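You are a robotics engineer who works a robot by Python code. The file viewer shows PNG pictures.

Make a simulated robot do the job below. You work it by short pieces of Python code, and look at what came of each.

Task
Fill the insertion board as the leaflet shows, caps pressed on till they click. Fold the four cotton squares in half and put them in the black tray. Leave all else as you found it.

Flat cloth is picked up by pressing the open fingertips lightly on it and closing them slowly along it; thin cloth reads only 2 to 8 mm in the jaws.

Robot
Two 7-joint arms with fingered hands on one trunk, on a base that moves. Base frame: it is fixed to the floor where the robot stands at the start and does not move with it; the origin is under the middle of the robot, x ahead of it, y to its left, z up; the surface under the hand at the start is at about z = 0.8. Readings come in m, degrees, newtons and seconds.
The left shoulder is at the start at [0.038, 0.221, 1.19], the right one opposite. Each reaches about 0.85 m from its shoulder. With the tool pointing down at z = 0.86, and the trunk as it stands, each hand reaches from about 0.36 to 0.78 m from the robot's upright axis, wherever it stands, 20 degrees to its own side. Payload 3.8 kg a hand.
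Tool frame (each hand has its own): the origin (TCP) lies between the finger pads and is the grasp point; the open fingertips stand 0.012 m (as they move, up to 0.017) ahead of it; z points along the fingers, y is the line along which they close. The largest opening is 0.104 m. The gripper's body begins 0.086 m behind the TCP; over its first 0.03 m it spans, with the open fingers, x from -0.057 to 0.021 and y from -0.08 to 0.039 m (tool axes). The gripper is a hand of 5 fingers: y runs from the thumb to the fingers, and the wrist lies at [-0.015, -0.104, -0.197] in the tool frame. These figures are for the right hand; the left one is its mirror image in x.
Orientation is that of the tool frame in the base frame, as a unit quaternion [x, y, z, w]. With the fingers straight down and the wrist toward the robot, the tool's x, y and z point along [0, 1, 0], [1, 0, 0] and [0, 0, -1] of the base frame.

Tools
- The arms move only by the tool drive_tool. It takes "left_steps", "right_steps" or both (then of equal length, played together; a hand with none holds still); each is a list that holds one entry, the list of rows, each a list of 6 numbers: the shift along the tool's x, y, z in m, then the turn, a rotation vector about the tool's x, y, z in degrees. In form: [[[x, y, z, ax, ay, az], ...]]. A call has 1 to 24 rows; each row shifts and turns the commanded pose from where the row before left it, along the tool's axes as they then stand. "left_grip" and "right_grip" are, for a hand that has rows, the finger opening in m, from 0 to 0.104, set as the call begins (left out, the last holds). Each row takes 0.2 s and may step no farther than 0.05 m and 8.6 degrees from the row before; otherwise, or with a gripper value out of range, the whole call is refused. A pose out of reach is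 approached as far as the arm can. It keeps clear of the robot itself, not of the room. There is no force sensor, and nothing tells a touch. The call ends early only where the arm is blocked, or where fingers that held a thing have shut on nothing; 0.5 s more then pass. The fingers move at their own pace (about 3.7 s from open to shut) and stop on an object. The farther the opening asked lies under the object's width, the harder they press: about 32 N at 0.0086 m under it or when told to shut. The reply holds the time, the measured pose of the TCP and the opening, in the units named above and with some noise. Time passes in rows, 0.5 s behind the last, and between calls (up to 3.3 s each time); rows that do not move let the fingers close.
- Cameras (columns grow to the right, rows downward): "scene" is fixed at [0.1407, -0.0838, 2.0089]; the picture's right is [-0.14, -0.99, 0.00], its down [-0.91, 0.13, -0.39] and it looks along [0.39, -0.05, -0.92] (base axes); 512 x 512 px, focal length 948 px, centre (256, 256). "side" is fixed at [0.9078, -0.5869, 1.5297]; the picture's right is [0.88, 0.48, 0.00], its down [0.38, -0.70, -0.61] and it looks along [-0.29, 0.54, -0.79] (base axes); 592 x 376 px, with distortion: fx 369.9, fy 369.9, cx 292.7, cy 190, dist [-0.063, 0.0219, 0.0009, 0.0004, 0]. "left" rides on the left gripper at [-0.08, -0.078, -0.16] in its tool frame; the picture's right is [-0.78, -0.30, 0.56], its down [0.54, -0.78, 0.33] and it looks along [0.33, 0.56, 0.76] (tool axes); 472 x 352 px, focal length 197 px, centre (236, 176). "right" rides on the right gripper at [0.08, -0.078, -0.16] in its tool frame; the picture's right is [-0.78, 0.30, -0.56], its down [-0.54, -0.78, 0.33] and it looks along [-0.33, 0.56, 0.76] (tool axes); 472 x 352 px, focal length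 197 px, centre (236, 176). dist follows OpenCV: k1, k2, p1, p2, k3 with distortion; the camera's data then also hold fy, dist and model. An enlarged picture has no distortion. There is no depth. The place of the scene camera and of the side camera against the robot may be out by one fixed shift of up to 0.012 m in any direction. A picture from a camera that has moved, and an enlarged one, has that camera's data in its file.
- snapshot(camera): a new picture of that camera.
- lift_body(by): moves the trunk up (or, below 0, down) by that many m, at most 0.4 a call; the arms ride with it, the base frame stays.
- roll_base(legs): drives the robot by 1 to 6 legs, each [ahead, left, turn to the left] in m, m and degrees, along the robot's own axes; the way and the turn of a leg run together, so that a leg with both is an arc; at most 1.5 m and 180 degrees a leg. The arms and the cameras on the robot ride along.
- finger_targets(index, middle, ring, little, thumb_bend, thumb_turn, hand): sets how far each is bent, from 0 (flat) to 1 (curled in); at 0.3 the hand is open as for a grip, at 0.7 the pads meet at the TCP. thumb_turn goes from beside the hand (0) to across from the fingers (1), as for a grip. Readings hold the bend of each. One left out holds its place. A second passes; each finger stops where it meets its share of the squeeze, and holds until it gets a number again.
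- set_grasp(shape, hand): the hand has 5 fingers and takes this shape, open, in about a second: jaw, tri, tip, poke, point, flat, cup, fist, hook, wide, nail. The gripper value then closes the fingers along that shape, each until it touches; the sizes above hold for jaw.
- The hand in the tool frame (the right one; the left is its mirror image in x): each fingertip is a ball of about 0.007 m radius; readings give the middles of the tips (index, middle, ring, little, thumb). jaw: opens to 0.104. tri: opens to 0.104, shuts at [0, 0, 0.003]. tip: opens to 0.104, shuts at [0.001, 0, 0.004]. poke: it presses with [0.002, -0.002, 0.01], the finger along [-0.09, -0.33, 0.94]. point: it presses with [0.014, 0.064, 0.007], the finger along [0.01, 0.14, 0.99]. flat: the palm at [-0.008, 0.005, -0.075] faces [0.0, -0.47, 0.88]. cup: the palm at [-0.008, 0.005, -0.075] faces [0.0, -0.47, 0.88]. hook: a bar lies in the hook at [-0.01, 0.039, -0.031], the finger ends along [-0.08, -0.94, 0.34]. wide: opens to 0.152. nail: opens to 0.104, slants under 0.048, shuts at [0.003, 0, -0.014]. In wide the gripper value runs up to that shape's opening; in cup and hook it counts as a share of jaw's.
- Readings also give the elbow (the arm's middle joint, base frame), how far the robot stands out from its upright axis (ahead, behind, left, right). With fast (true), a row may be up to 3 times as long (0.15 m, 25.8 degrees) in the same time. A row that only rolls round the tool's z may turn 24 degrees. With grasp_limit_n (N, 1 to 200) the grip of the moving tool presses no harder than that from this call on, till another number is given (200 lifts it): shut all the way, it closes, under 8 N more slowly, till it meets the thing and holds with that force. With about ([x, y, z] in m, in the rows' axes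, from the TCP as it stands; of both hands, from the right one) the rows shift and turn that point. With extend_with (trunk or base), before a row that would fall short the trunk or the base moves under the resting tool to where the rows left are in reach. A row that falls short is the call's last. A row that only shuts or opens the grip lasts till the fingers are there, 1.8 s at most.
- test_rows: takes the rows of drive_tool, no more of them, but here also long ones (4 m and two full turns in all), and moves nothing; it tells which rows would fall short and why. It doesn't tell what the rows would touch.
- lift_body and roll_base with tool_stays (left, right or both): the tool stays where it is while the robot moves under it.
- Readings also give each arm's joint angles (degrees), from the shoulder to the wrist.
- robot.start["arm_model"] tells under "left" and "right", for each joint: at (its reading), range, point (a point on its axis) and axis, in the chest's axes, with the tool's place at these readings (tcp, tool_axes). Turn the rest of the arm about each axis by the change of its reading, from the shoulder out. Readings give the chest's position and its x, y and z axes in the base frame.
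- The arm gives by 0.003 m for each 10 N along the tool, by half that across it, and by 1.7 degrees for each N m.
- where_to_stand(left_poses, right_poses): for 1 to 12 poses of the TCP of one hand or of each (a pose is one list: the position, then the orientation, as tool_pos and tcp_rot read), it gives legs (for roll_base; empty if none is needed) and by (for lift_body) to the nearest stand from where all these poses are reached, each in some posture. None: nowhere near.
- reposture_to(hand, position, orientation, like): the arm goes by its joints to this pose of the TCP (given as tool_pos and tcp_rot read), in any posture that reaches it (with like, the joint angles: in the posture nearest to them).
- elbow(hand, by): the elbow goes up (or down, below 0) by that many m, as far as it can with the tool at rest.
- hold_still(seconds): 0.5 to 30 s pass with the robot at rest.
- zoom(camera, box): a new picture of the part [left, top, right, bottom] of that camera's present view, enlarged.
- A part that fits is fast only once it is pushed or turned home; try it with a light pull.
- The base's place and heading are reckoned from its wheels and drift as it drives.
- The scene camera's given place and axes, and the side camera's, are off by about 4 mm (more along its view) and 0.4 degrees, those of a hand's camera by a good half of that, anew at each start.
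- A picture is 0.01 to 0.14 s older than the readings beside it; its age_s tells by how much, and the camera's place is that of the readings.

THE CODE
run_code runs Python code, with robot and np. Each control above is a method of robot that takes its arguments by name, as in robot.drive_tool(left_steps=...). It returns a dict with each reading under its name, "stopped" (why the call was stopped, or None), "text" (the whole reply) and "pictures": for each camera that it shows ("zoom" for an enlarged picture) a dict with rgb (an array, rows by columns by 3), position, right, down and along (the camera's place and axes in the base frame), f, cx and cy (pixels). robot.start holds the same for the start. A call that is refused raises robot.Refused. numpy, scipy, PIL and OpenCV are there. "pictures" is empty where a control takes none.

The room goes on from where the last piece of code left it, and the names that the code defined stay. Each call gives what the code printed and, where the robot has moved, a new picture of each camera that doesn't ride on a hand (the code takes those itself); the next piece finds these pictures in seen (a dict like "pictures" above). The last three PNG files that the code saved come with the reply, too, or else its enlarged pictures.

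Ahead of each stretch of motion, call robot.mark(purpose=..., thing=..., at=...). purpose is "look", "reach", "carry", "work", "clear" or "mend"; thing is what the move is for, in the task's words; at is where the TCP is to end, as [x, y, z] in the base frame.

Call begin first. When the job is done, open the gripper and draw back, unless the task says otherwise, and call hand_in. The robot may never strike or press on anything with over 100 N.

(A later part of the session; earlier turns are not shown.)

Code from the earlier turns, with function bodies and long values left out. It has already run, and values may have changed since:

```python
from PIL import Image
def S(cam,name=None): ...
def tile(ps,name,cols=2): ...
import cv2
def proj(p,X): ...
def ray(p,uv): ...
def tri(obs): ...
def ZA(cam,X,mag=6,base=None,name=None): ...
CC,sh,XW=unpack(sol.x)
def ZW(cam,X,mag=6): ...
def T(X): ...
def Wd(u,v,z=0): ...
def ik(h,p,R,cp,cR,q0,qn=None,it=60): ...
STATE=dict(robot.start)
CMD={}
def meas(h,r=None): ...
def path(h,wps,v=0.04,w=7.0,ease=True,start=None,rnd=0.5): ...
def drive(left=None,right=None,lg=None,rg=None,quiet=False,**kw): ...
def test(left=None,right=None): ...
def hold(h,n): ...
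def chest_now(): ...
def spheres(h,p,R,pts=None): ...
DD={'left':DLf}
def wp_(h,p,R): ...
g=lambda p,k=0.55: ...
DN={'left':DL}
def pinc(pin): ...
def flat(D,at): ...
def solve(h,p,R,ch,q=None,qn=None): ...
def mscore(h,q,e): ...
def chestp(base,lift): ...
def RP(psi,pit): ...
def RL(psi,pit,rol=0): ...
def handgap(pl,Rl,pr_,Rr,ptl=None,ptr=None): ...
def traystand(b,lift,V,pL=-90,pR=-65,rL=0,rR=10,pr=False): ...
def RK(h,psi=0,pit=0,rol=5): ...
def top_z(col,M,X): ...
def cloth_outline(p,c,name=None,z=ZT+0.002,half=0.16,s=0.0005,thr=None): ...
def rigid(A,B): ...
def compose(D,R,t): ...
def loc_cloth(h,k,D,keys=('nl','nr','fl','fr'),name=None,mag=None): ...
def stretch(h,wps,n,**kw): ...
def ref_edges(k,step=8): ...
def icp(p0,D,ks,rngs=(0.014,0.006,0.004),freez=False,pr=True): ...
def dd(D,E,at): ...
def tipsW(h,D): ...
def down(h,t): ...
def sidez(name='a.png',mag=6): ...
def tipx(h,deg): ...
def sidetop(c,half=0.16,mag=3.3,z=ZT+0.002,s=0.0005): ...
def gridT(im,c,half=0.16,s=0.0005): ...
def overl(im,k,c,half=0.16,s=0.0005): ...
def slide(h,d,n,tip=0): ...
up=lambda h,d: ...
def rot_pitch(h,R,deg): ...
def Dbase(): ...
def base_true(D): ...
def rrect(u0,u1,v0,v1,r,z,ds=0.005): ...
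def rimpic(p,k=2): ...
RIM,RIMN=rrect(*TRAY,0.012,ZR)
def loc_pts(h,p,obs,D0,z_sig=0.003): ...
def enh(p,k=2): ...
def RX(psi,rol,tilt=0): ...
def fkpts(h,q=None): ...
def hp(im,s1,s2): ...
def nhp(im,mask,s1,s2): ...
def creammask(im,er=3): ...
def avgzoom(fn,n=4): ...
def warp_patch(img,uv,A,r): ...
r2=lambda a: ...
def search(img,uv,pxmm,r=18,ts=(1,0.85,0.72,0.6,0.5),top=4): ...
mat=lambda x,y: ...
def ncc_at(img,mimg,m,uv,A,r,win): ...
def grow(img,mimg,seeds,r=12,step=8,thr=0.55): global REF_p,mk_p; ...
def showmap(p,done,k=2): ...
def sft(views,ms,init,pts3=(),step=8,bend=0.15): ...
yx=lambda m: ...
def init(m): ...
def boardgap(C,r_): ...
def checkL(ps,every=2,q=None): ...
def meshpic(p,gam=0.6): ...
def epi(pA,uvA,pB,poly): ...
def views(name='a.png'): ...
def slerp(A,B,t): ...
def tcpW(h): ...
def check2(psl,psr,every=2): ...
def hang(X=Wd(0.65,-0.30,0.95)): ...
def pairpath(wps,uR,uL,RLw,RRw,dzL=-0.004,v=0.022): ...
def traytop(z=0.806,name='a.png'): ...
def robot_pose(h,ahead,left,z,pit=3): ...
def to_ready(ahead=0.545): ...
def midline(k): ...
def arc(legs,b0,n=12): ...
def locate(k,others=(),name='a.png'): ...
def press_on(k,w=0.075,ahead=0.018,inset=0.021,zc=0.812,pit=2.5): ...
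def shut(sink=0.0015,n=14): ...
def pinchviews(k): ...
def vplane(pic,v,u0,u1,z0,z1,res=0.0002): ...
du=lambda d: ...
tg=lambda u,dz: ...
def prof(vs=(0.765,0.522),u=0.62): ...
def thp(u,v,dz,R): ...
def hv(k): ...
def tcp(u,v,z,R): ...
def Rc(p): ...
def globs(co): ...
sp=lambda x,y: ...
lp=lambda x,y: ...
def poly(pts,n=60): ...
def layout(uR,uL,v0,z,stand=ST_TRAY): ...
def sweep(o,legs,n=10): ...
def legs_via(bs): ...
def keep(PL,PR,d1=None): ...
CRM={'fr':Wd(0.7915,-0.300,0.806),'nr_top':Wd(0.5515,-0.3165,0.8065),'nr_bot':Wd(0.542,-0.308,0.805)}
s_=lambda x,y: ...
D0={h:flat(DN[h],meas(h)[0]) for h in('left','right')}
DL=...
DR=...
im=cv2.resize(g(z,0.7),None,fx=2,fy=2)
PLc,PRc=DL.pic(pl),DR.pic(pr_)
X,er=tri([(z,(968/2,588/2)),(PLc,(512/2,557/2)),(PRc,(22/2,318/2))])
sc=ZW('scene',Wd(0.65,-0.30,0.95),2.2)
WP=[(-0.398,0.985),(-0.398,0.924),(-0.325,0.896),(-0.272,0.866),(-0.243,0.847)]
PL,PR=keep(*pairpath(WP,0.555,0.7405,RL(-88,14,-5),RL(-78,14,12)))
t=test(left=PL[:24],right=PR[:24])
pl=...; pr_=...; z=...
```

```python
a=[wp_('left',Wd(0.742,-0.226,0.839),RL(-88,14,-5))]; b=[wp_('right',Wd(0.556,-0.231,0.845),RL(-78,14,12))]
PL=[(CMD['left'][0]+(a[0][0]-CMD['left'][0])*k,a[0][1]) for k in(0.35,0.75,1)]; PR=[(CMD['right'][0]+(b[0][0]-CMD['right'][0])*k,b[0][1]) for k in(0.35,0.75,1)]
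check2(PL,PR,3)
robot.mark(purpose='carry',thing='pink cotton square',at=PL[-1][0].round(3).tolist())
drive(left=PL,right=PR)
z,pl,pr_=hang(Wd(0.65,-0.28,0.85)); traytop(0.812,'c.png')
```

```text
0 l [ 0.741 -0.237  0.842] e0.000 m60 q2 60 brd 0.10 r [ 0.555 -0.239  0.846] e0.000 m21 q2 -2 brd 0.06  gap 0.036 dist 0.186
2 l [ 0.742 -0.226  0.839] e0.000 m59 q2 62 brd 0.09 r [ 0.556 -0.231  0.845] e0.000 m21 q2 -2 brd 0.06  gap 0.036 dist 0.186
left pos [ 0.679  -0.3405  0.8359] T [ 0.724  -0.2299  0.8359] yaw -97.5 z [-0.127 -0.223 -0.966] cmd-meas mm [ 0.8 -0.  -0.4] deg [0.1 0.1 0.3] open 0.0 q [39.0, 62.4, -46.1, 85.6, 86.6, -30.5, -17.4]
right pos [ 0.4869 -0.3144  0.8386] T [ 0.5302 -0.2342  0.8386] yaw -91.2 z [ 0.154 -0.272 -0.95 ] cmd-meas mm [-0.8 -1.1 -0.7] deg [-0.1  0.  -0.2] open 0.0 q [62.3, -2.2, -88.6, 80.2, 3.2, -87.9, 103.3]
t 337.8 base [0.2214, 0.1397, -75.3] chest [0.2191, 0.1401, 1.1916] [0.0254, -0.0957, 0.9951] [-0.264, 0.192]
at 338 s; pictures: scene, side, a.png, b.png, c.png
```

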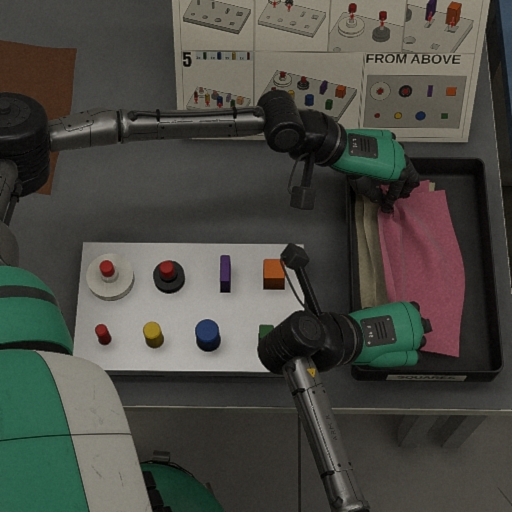

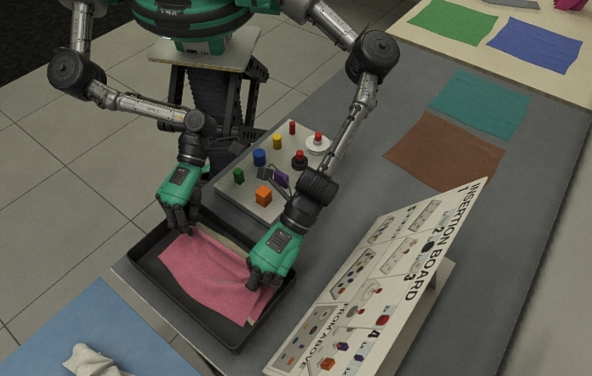

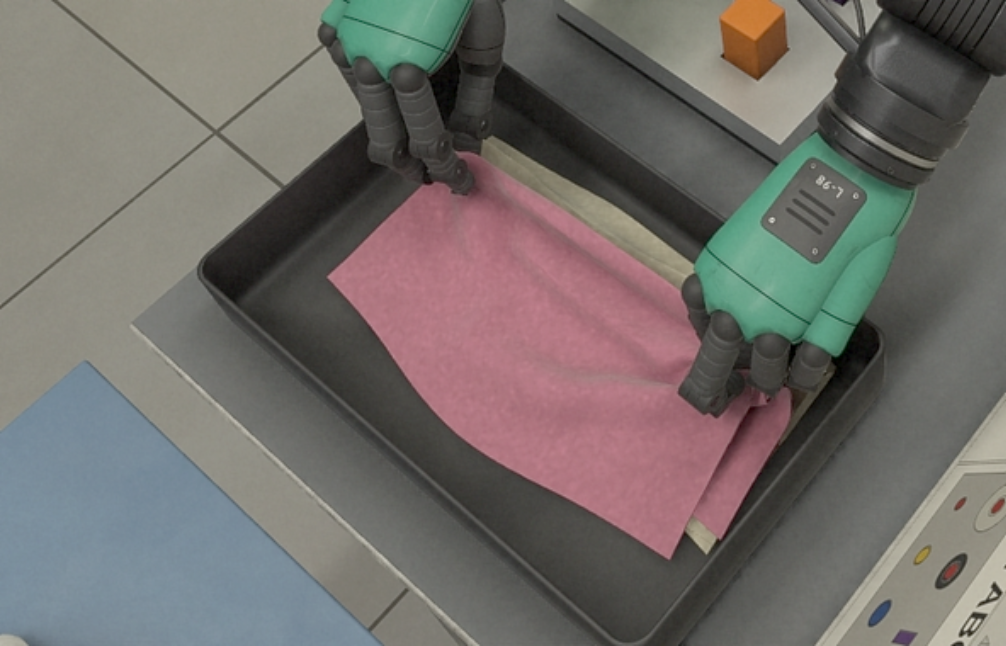

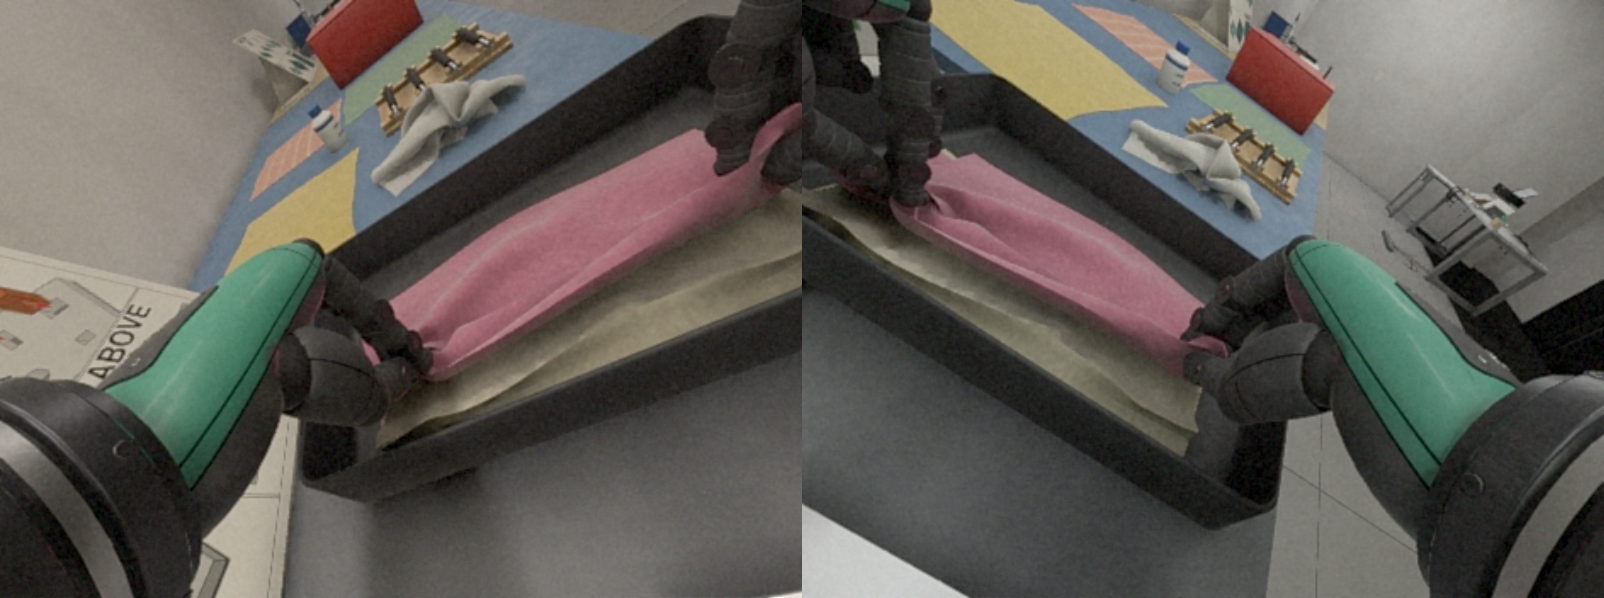

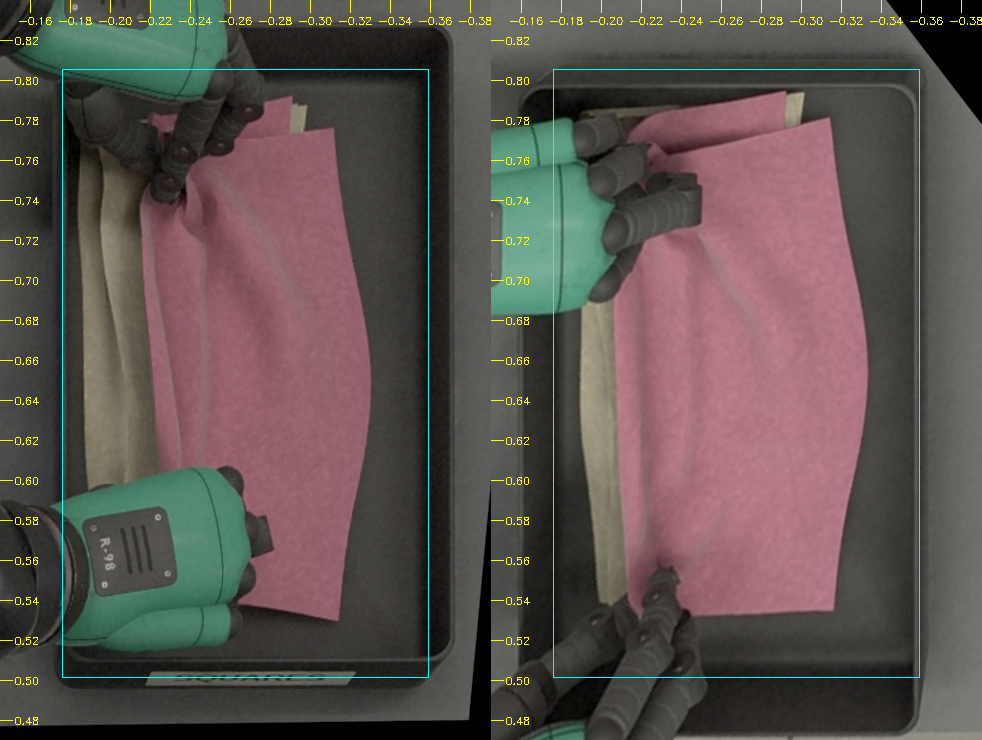

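```python
robot.mark(purpose='clear',thing='pink cotton square',at=CMD['left'][0].round(3).tolist())
drive(left=hold('left',1),right=hold('right',1),lg=0.028,rg=0.028)
z,pl,pr_=hang(Wd(0.65,-0.28,0.85)); traytop(0.812,'c.png')
```

```text
left pos [ 0.6791 -0.3405  0.8357] T [ 0.7241 -0.2299  0.8357] yaw -97.6 z [-0.125 -0.224 -0.967] cmd-meas mm [ 0.7 -0.  -0.2] deg [0.1 0.2 0.3] open 0.0282 q [39.0, 62.3, -46.1, 85.6, 86.7, -30.6, -17.5]
right pos [ 0.4866 -0.3146  0.8386] T [ 0.5299 -0.2345  0.8386] yaw -91.3 z [ 0.154 -0.271 -0.95 ] cmd-meas mm [-0.5 -0.9 -0.7] deg [-0.2  0.  -0.1] open 0.0279 q [62.3, -2.2, -88.6, 80.2, 3.2, -88.0, 103.3]
t 339.1 base [0.2214, 0.1397, -75.3] chest [0.2191, 0.1401, 1.1916] [0.0254, -0.0957, 0.9951] [-0.264, 0.192]
at 339 s; pictures: scene, side, a.png, b.png, c.png
```

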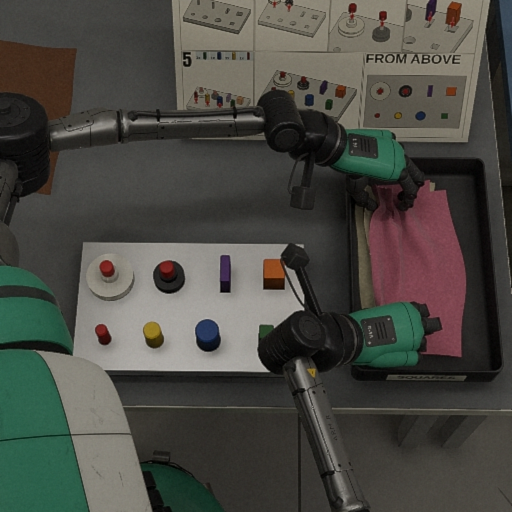

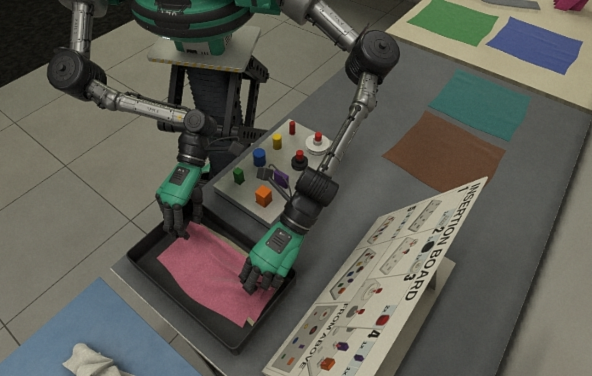

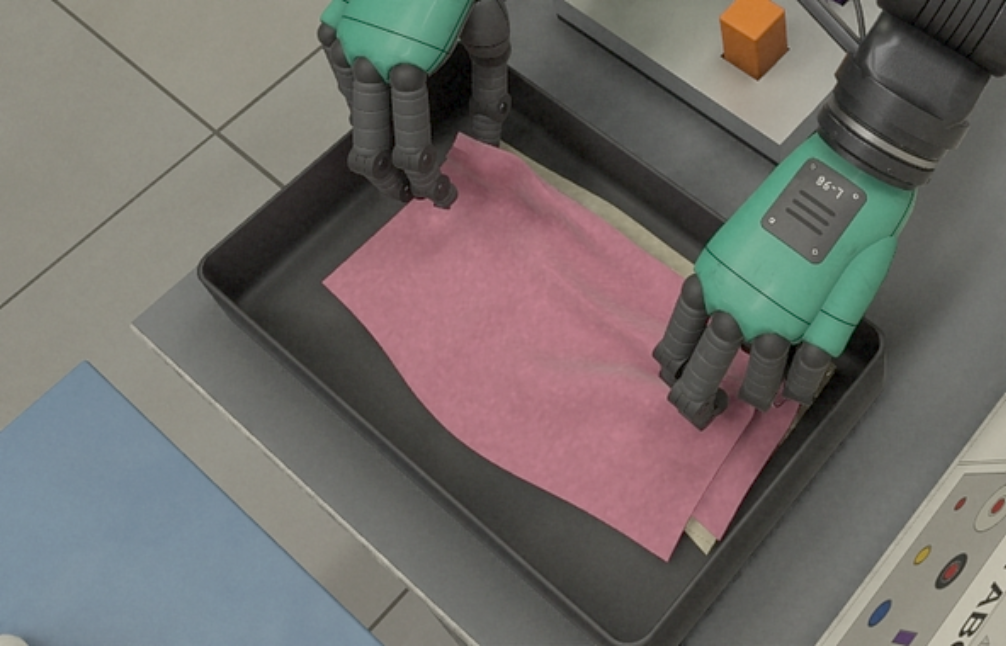

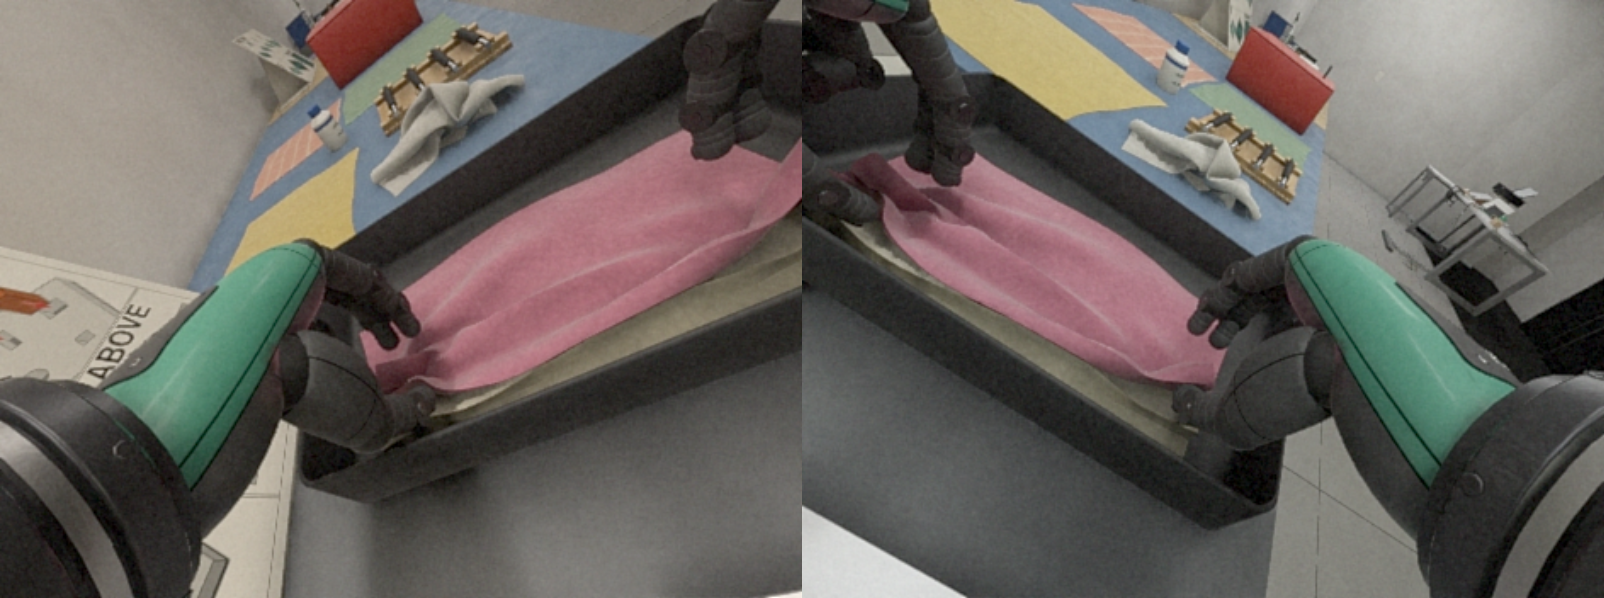

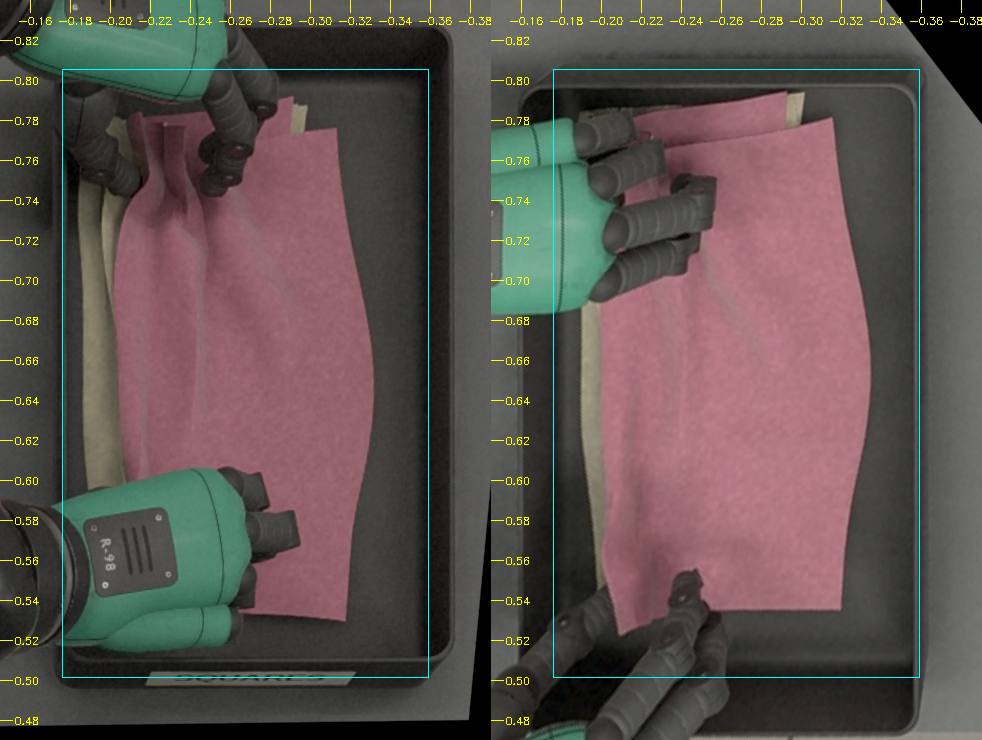

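```python
P={h:[up(h,dz) for dz in(0.012,0.035,0.062,0.08)] for h in('left','right')}
robot.mark(purpose='clear',thing='pink cotton square',at=P['left'][-1][0].round(3).tolist())
drive(left=P['left'],right=P['right'])
z,pl,pr_=hang(Wd(0.65,-0.28,0.85)); traytop(0.815,'c.png')
```

```text
left pos [ 0.6792 -0.3405  0.9163] T [ 0.7242 -0.2299  0.9163] yaw -97.6 z [-0.125 -0.224 -0.967] cmd-meas mm [ 0.6 -0.  -0.8] deg [0.1 0.2 0.3] open 0.0279 q [43.8, 67.5, -43.0, 92.8, 85.0, -38.3, -9.5]
right pos [ 0.4866 -0.3149  0.9187] T [ 0.5299 -0.2348  0.9187] yaw -91.3 z [ 0.154 -0.271 -0.95 ] cmd-meas mm [-0.5 -0.6 -0.8] deg [-0.2  0.  -0.1] open 0.0279 q [67.7, -1.5, -82.7, 87.7, 7.9, -95.8, 97.8]
t 340.3 base [0.2214, 0.1397, -75.3] chest [0.219, 0.1402, 1.1917] [0.0252, -0.0955, 0.9951] [-0.264, 0.192]
at 340 s; pictures: scene, side, a.png, b.png, c.png
```

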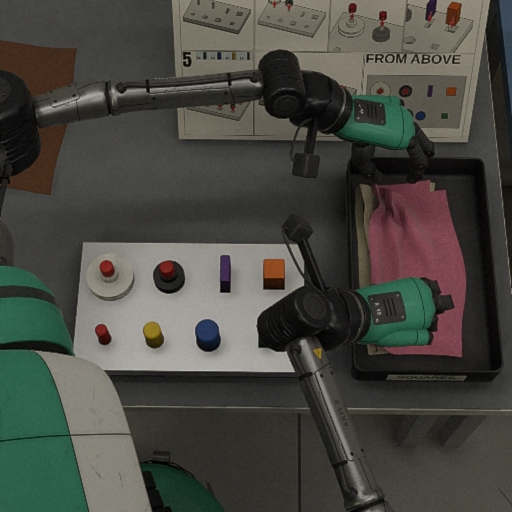

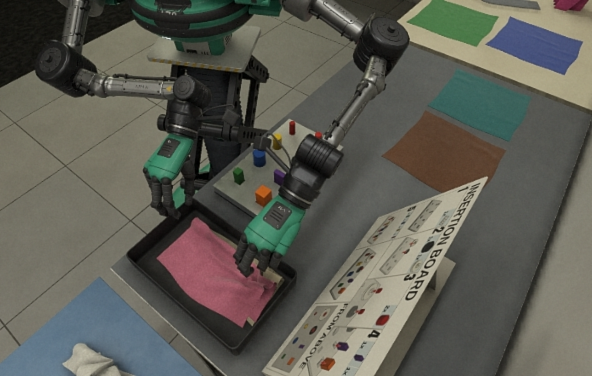

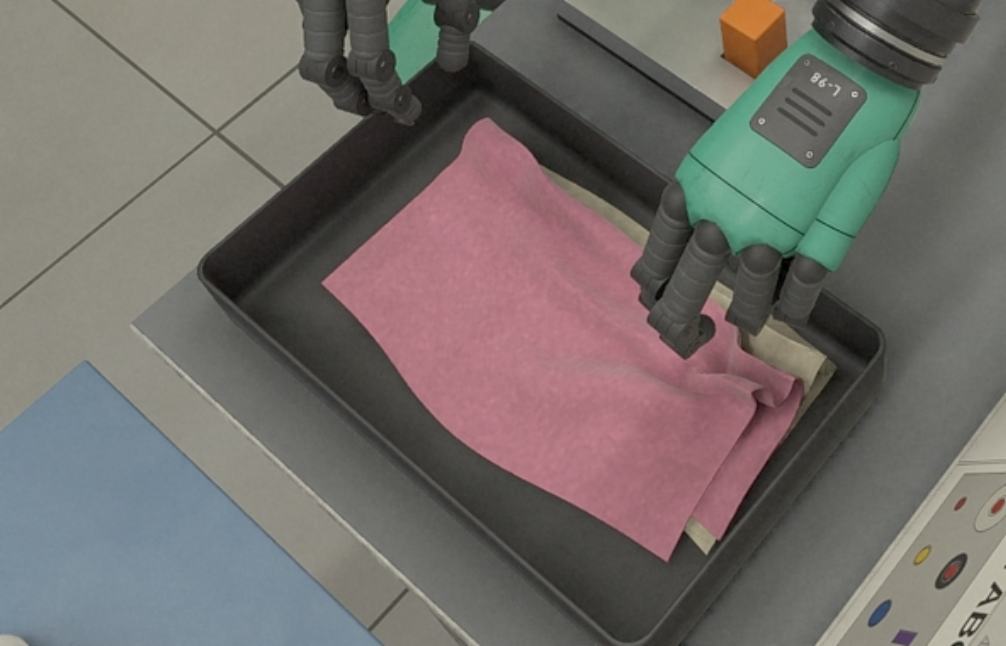

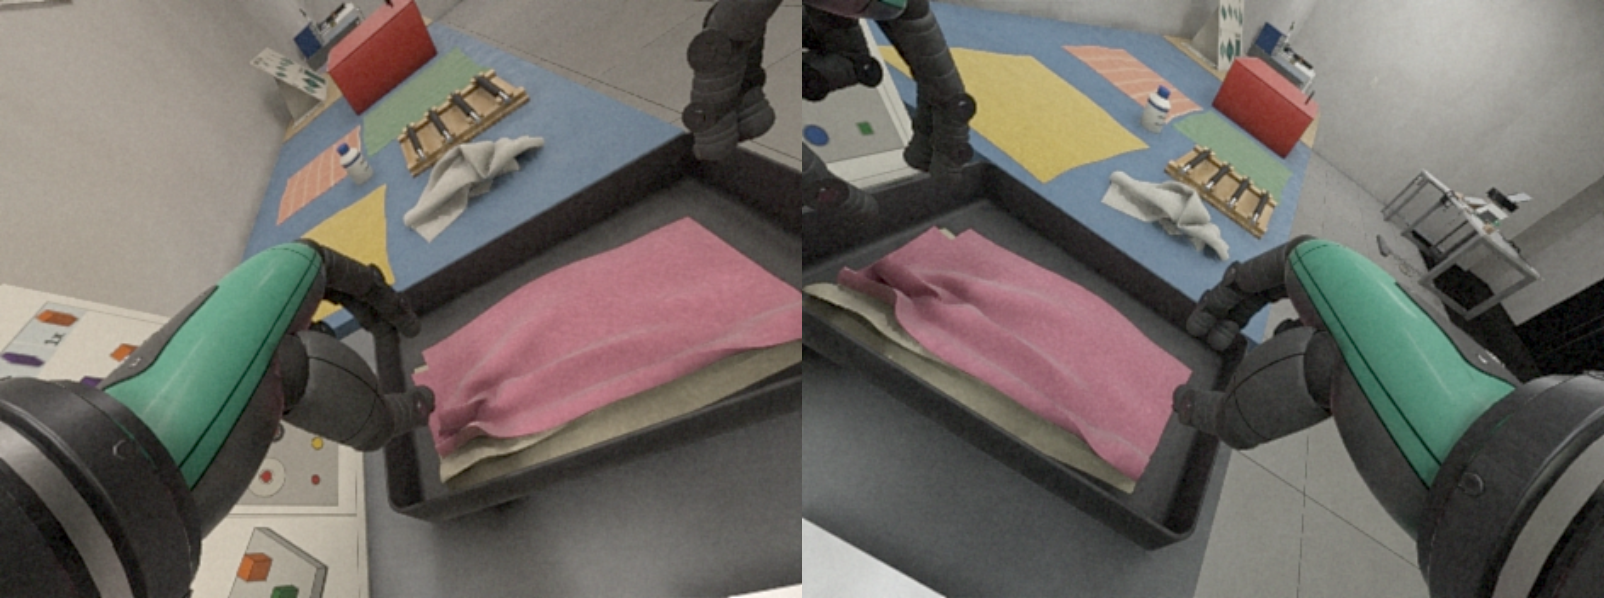

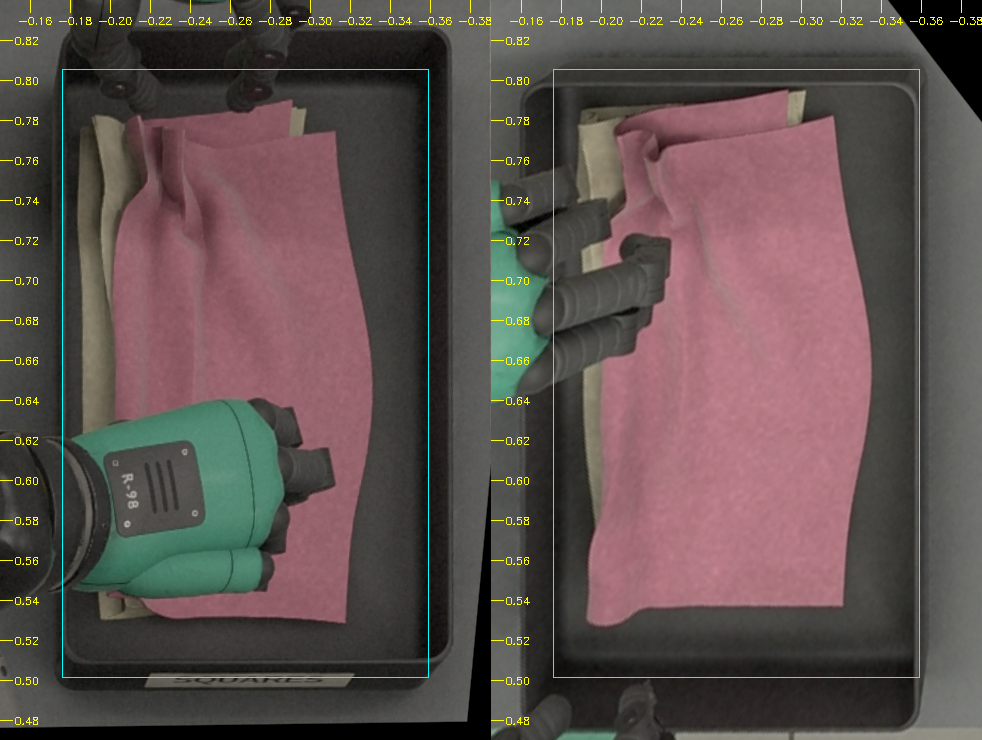

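```python
h='left'; E=DN[h]; tip=np.array(STATE['left_fingertips'][4]); Rw=RL(-88,14,-5)
def thw(u,v,z): return wp_(h,Wd(u,v,z)-Rw@tip,Rw)
P=path(h,[thw(0.752,-0.262,0.865),thw(0.752,-0.262,0.828)],v=0.025)+[thw(0.752,-0.262,0.8205),thw(0.752,-0.262,0.8165)]
Cs,rs=spheres(h,E.W(P[-1][0]),E.R@P[-1][1],(E.R@ik(h,*P[-1],*chest_now(),np.array(STATE['left_joint angles']))[2].T).T+E.t)
print('rim gap',min(np.linalg.norm(RIM-c_,axis=1).min()-r_ for c_,r_ in zip(Cs,rs)))
check2(P,hold('right',len(P)),3)
robot.mark(purpose='mend',thing='pink cotton square',at=P[-1][0].round(3).tolist())
drive(left=P); print(T(tipsW(h,E)[4]).round(4),STATE['left_fingertips'])
z,pl,pr_=hang(Wd(0.70,-0.28,0.83)); traytop(0.812,'c.png')
```

```text
rim gap 0.004072702044567233
0 l [ 0.744 -0.236  0.911] e0.000 m54 q2 65 brd 0.12 r [ 0.556 -0.231  0.925] e0.000 m19 q2 -1 brd 0.10  gap 0.041 dist 0.189
3 l [ 0.753 -0.281  0.867] e0.000 m69 q2 53 brd 0.14 r [ 0.556 -0.231  0.925] e0.000 m19 q2 -1 brd 0.10  gap 0.083 dist 0.211
6 l [ 0.753 -0.282  0.828] e0.000 m68 q2 49 brd 0.10 r [ 0.556 -0.231  0.925] e0.000 m19 q2 -1 brd 0.10  gap 0.105 dist 0.226
7 l [ 0.753 -0.282  0.824] e0.000 m67 q2 49 brd 0.10 r [ 0.556 -0.231  0.925] e0.000 m19 q2 -1 brd 0.10  gap 0.104 dist 0.227
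left pos [ 0.6801 -0.3975  0.8244] T [ 0.734  -0.286   0.8244] yaw -97.4 z [-0.125 -0.224 -0.967] cmd-meas mm [ 0.6 -0.5 -3.5] deg [0.1 0.2 0.1] open 0.0282 q [46.8, 49.1, -46.6, 69.2, 85.9, -34.8, -24.9]
t 342.3 base [0.2214, 0.1397, -75.3] chest [0.2186, 0.1414, 1.1932] [0.0245, -0.0936, 0.9953] [-0.264, 0.192]
[ 0.751  -0.2625  0.8203] [[-0.0077, 0.0206, 0.0041], [0.009, 0.0223, 0.004], [0.025, -0.0068, -0.0548], [0.0365, -0.0074, -0.0614], [-0.0004, -0.0207, 0.0027]]
at 342 s; pictures: scene, side, a.png, b.png, c.png
```

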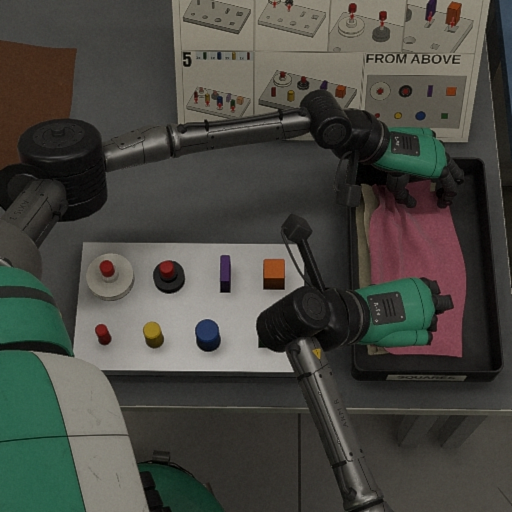

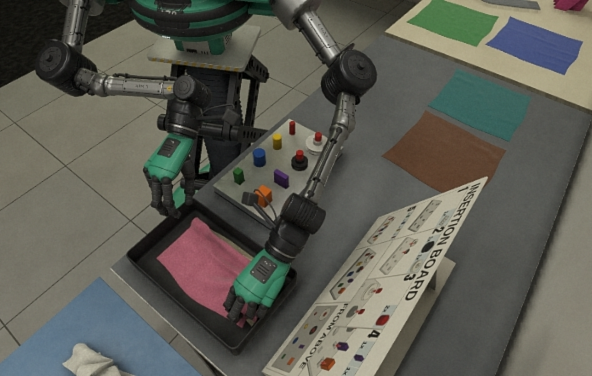

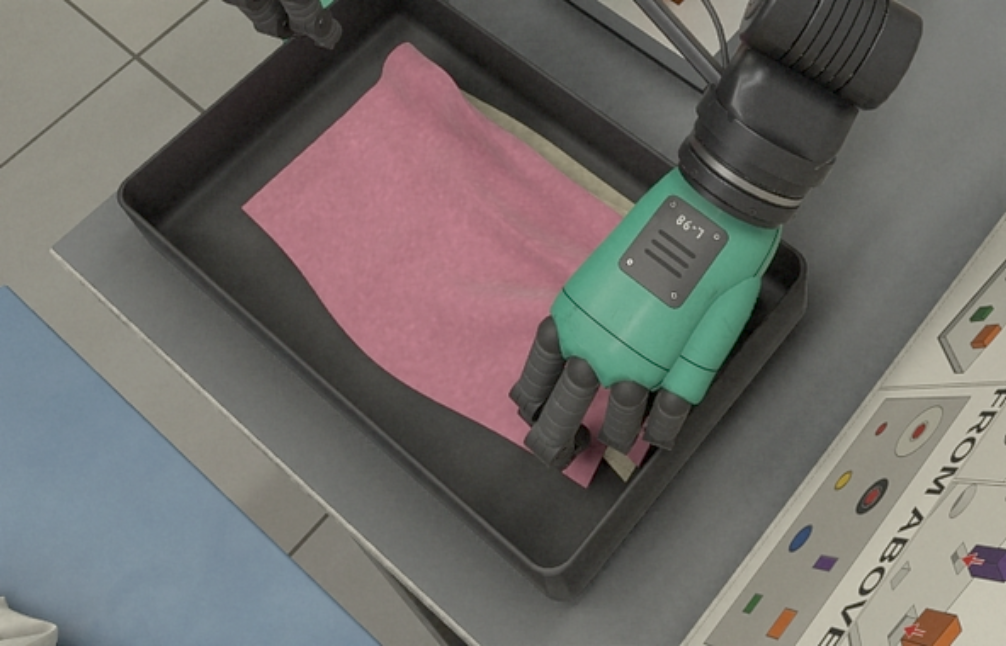

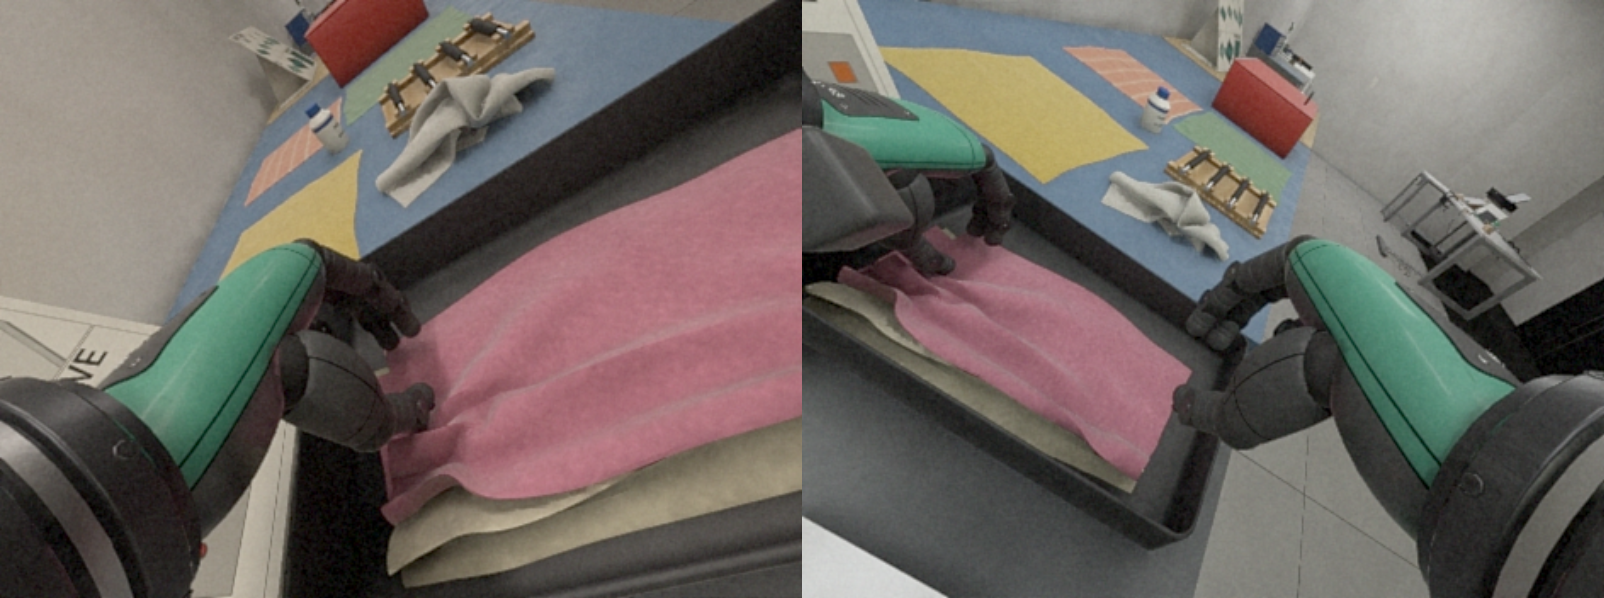

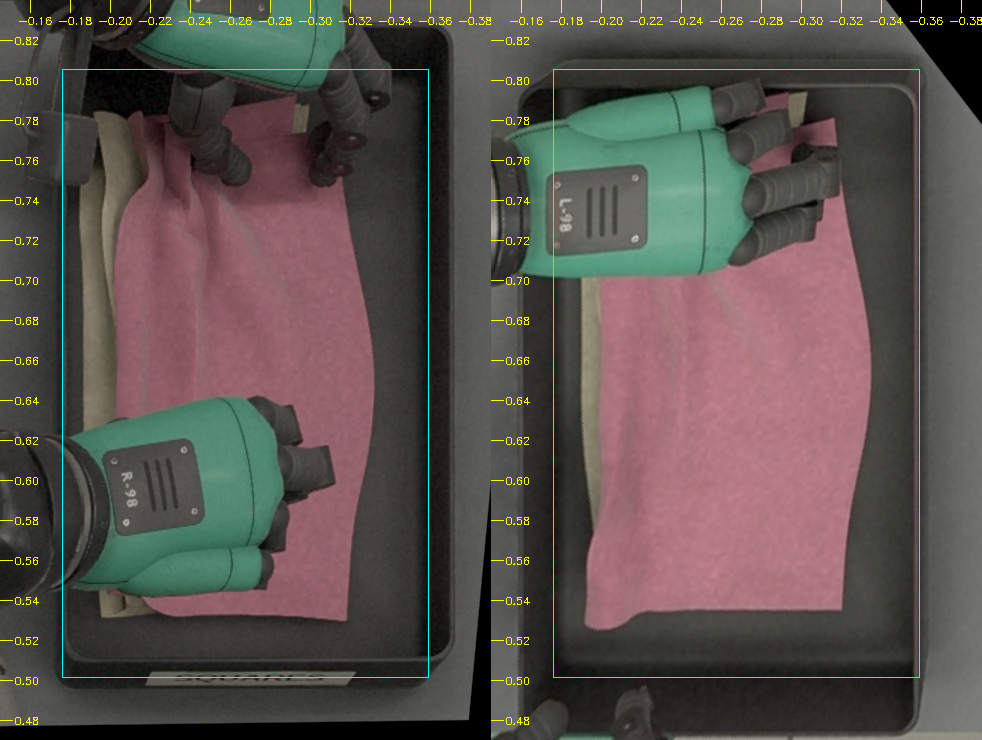

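```python
P=[thw(0.752,-0.261,0.8185),thw(0.753,-0.257,0.8187),thw(0.754,-0.252,0.8187)]
Cs,rs=spheres(h,E.W(P[-1][0]),E.R@P[-1][1],(E.R@ik(h,*P[-1],*chest_now(),np.array(STATE['left_joint angles']))[2].T).T+E.t)
gp=[np.linalg.norm(RIM-c_,axis=1).min()-r_ for c_,r_ in zip(Cs,rs)]; i=int(np.argmin(gp)); print('rim gap',gp[i],T(Cs[i]),rs[i])
robot.mark(purpose='mend',thing='pink cotton square',at=P[-1][0].round(3).tolist())
drive(left=P); print(T(tipsW(h,E)[4]).round(4),STATE['left_fingertips'])
traytop(0.812,'c.png')
```

```text
rim gap 0.005220810011396633 [ 0.8028 -0.2915  0.8634] 0.011
left pos [ 0.6834 -0.3895  0.8253] T [ 0.736  -0.2776  0.8253] yaw -97.5 z [-0.126 -0.226 -0.966] cmd-meas mm [ 1.1  0.9 -2.2] deg [0.2 0.2 0.3] open 0.0267 q [45.5, 50.9, -46.0, 71.2, 86.4, -34.5, -24.7]
t 343.3 base [0.2214, 0.1397, -75.3] chest [0.2189, 0.1409, 1.1932] [0.0248, -0.094, 0.9953] [-0.264, 0.192]
[ 0.7528 -0.2541  0.8212] [[-0.0077, 0.0206, 0.0041], [0.009, 0.0223, 0.004], [0.025, -0.0068, -0.0548], [0.0365, -0.0074, -0.0614], [-0.0004, -0.0207, 0.0027]]
at 343 s; pictures: scene, side, c.png
```

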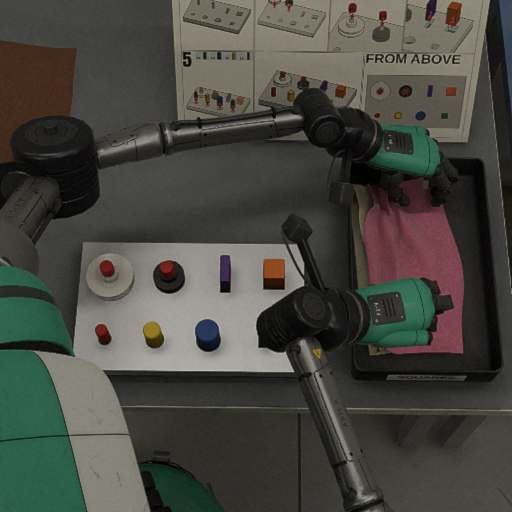

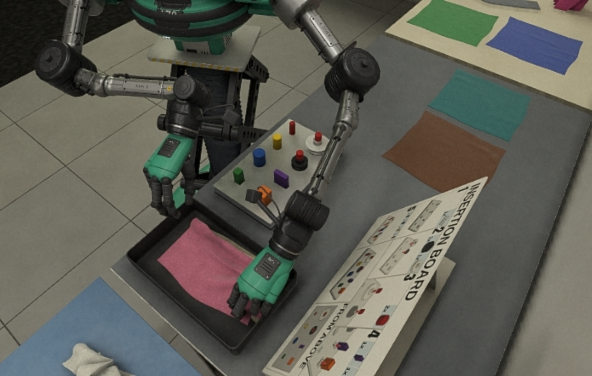

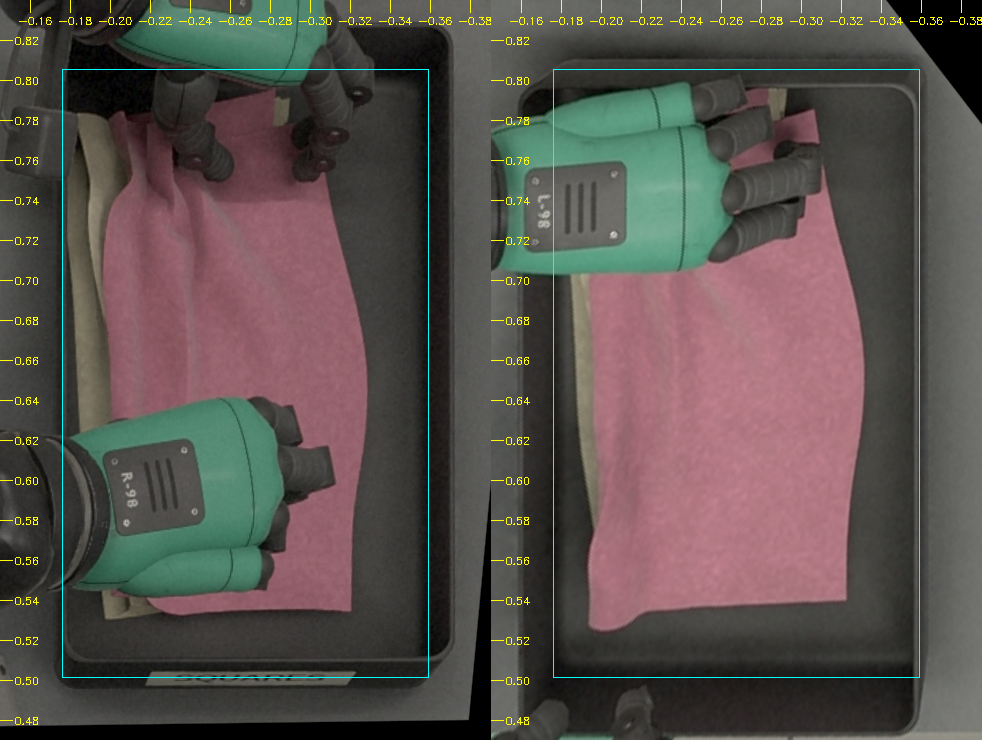

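```python
P=[thw(0.753,-0.258,0.8187),thw(0.751,-0.267,0.8187),thw(0.748,-0.276,0.8187),thw(0.747,-0.280,0.8187),thw(0.747,-0.280,0.8265)]
robot.mark(purpose='mend',thing='pink cotton square',at=P[-1][0].round(3).tolist())
drive(left=P); print(T(tipsW(h,E)[4]).round(4))
traytop(0.812,'c.png')
pl=S('left'); pr_=S('right')
a1=avgzoom(lambda:ZA('left',E.rep(Wd(0.75,-0.25,0.82)),2.6,pl),3); a2=avgzoom(lambda:ZA('right',DN['right'].rep(Wd(0.75,-0.25,0.82)),3.5,pr_),3); a3=ZW('scene',Wd(0.75,-0.25,0.82),6)
tile([cv2.resize(g(a1,0.6),None,fx=1.6,fy=1.6),cv2.resize(g(a2,0.6),None,fx=1.6,fy=1.6),g(a3,0.6)],'a.png',3)
```

```text
left pos [ 0.6717 -0.4151  0.8309] T [ 0.7285 -0.3047  0.8309] yaw -97.6 z [-0.125 -0.224 -0.967] cmd-meas mm [0.8 0.3 0. ] deg [0.1 0.2 0.3] open 0.0297 q [49.5, 46.3, -47.0, 66.8, 83.6, -36.1, -23.6]
t 344.7 base [0.2214, 0.1397, -75.3] chest [0.2191, 0.1407, 1.193] [0.025, -0.0944, 0.9952] [-0.264, 0.192]
[ 0.7462 -0.2805  0.8262]
at 345 s; pictures: scene, side, c.png
```

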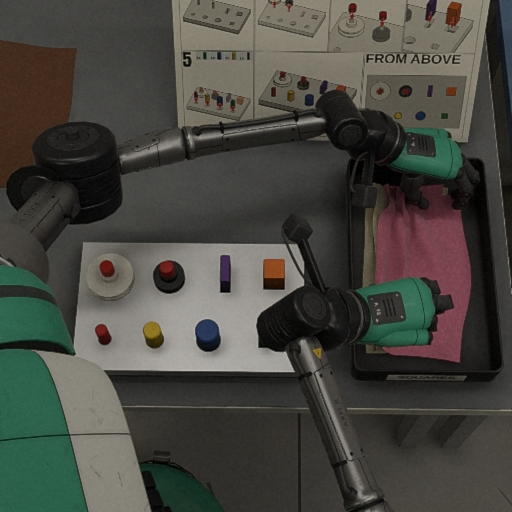

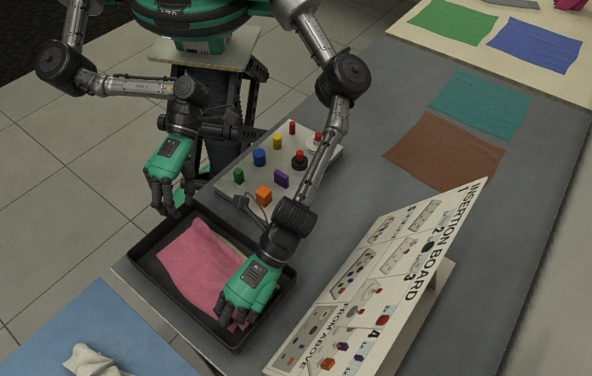

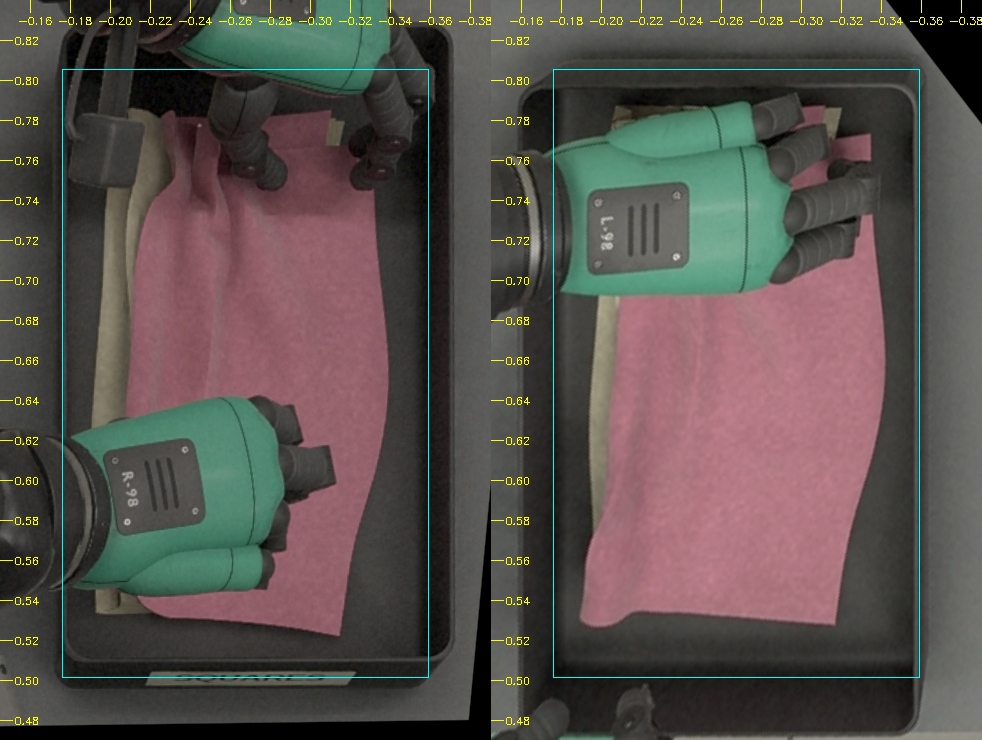

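```python
A=[cv2.resize(g(x,0.6),(760,567)) for x in(a1,a2)]+[cv2.resize(g(a3,0.6),(567,567))]
Image.fromarray(np.hstack(A)).save('d.png')
```

```text
at 345 s; pictures: none, as the robot has not moved
```

```python
tile(A,'a.png',2)
```

```text
at 345 s; pictures: a.png
```

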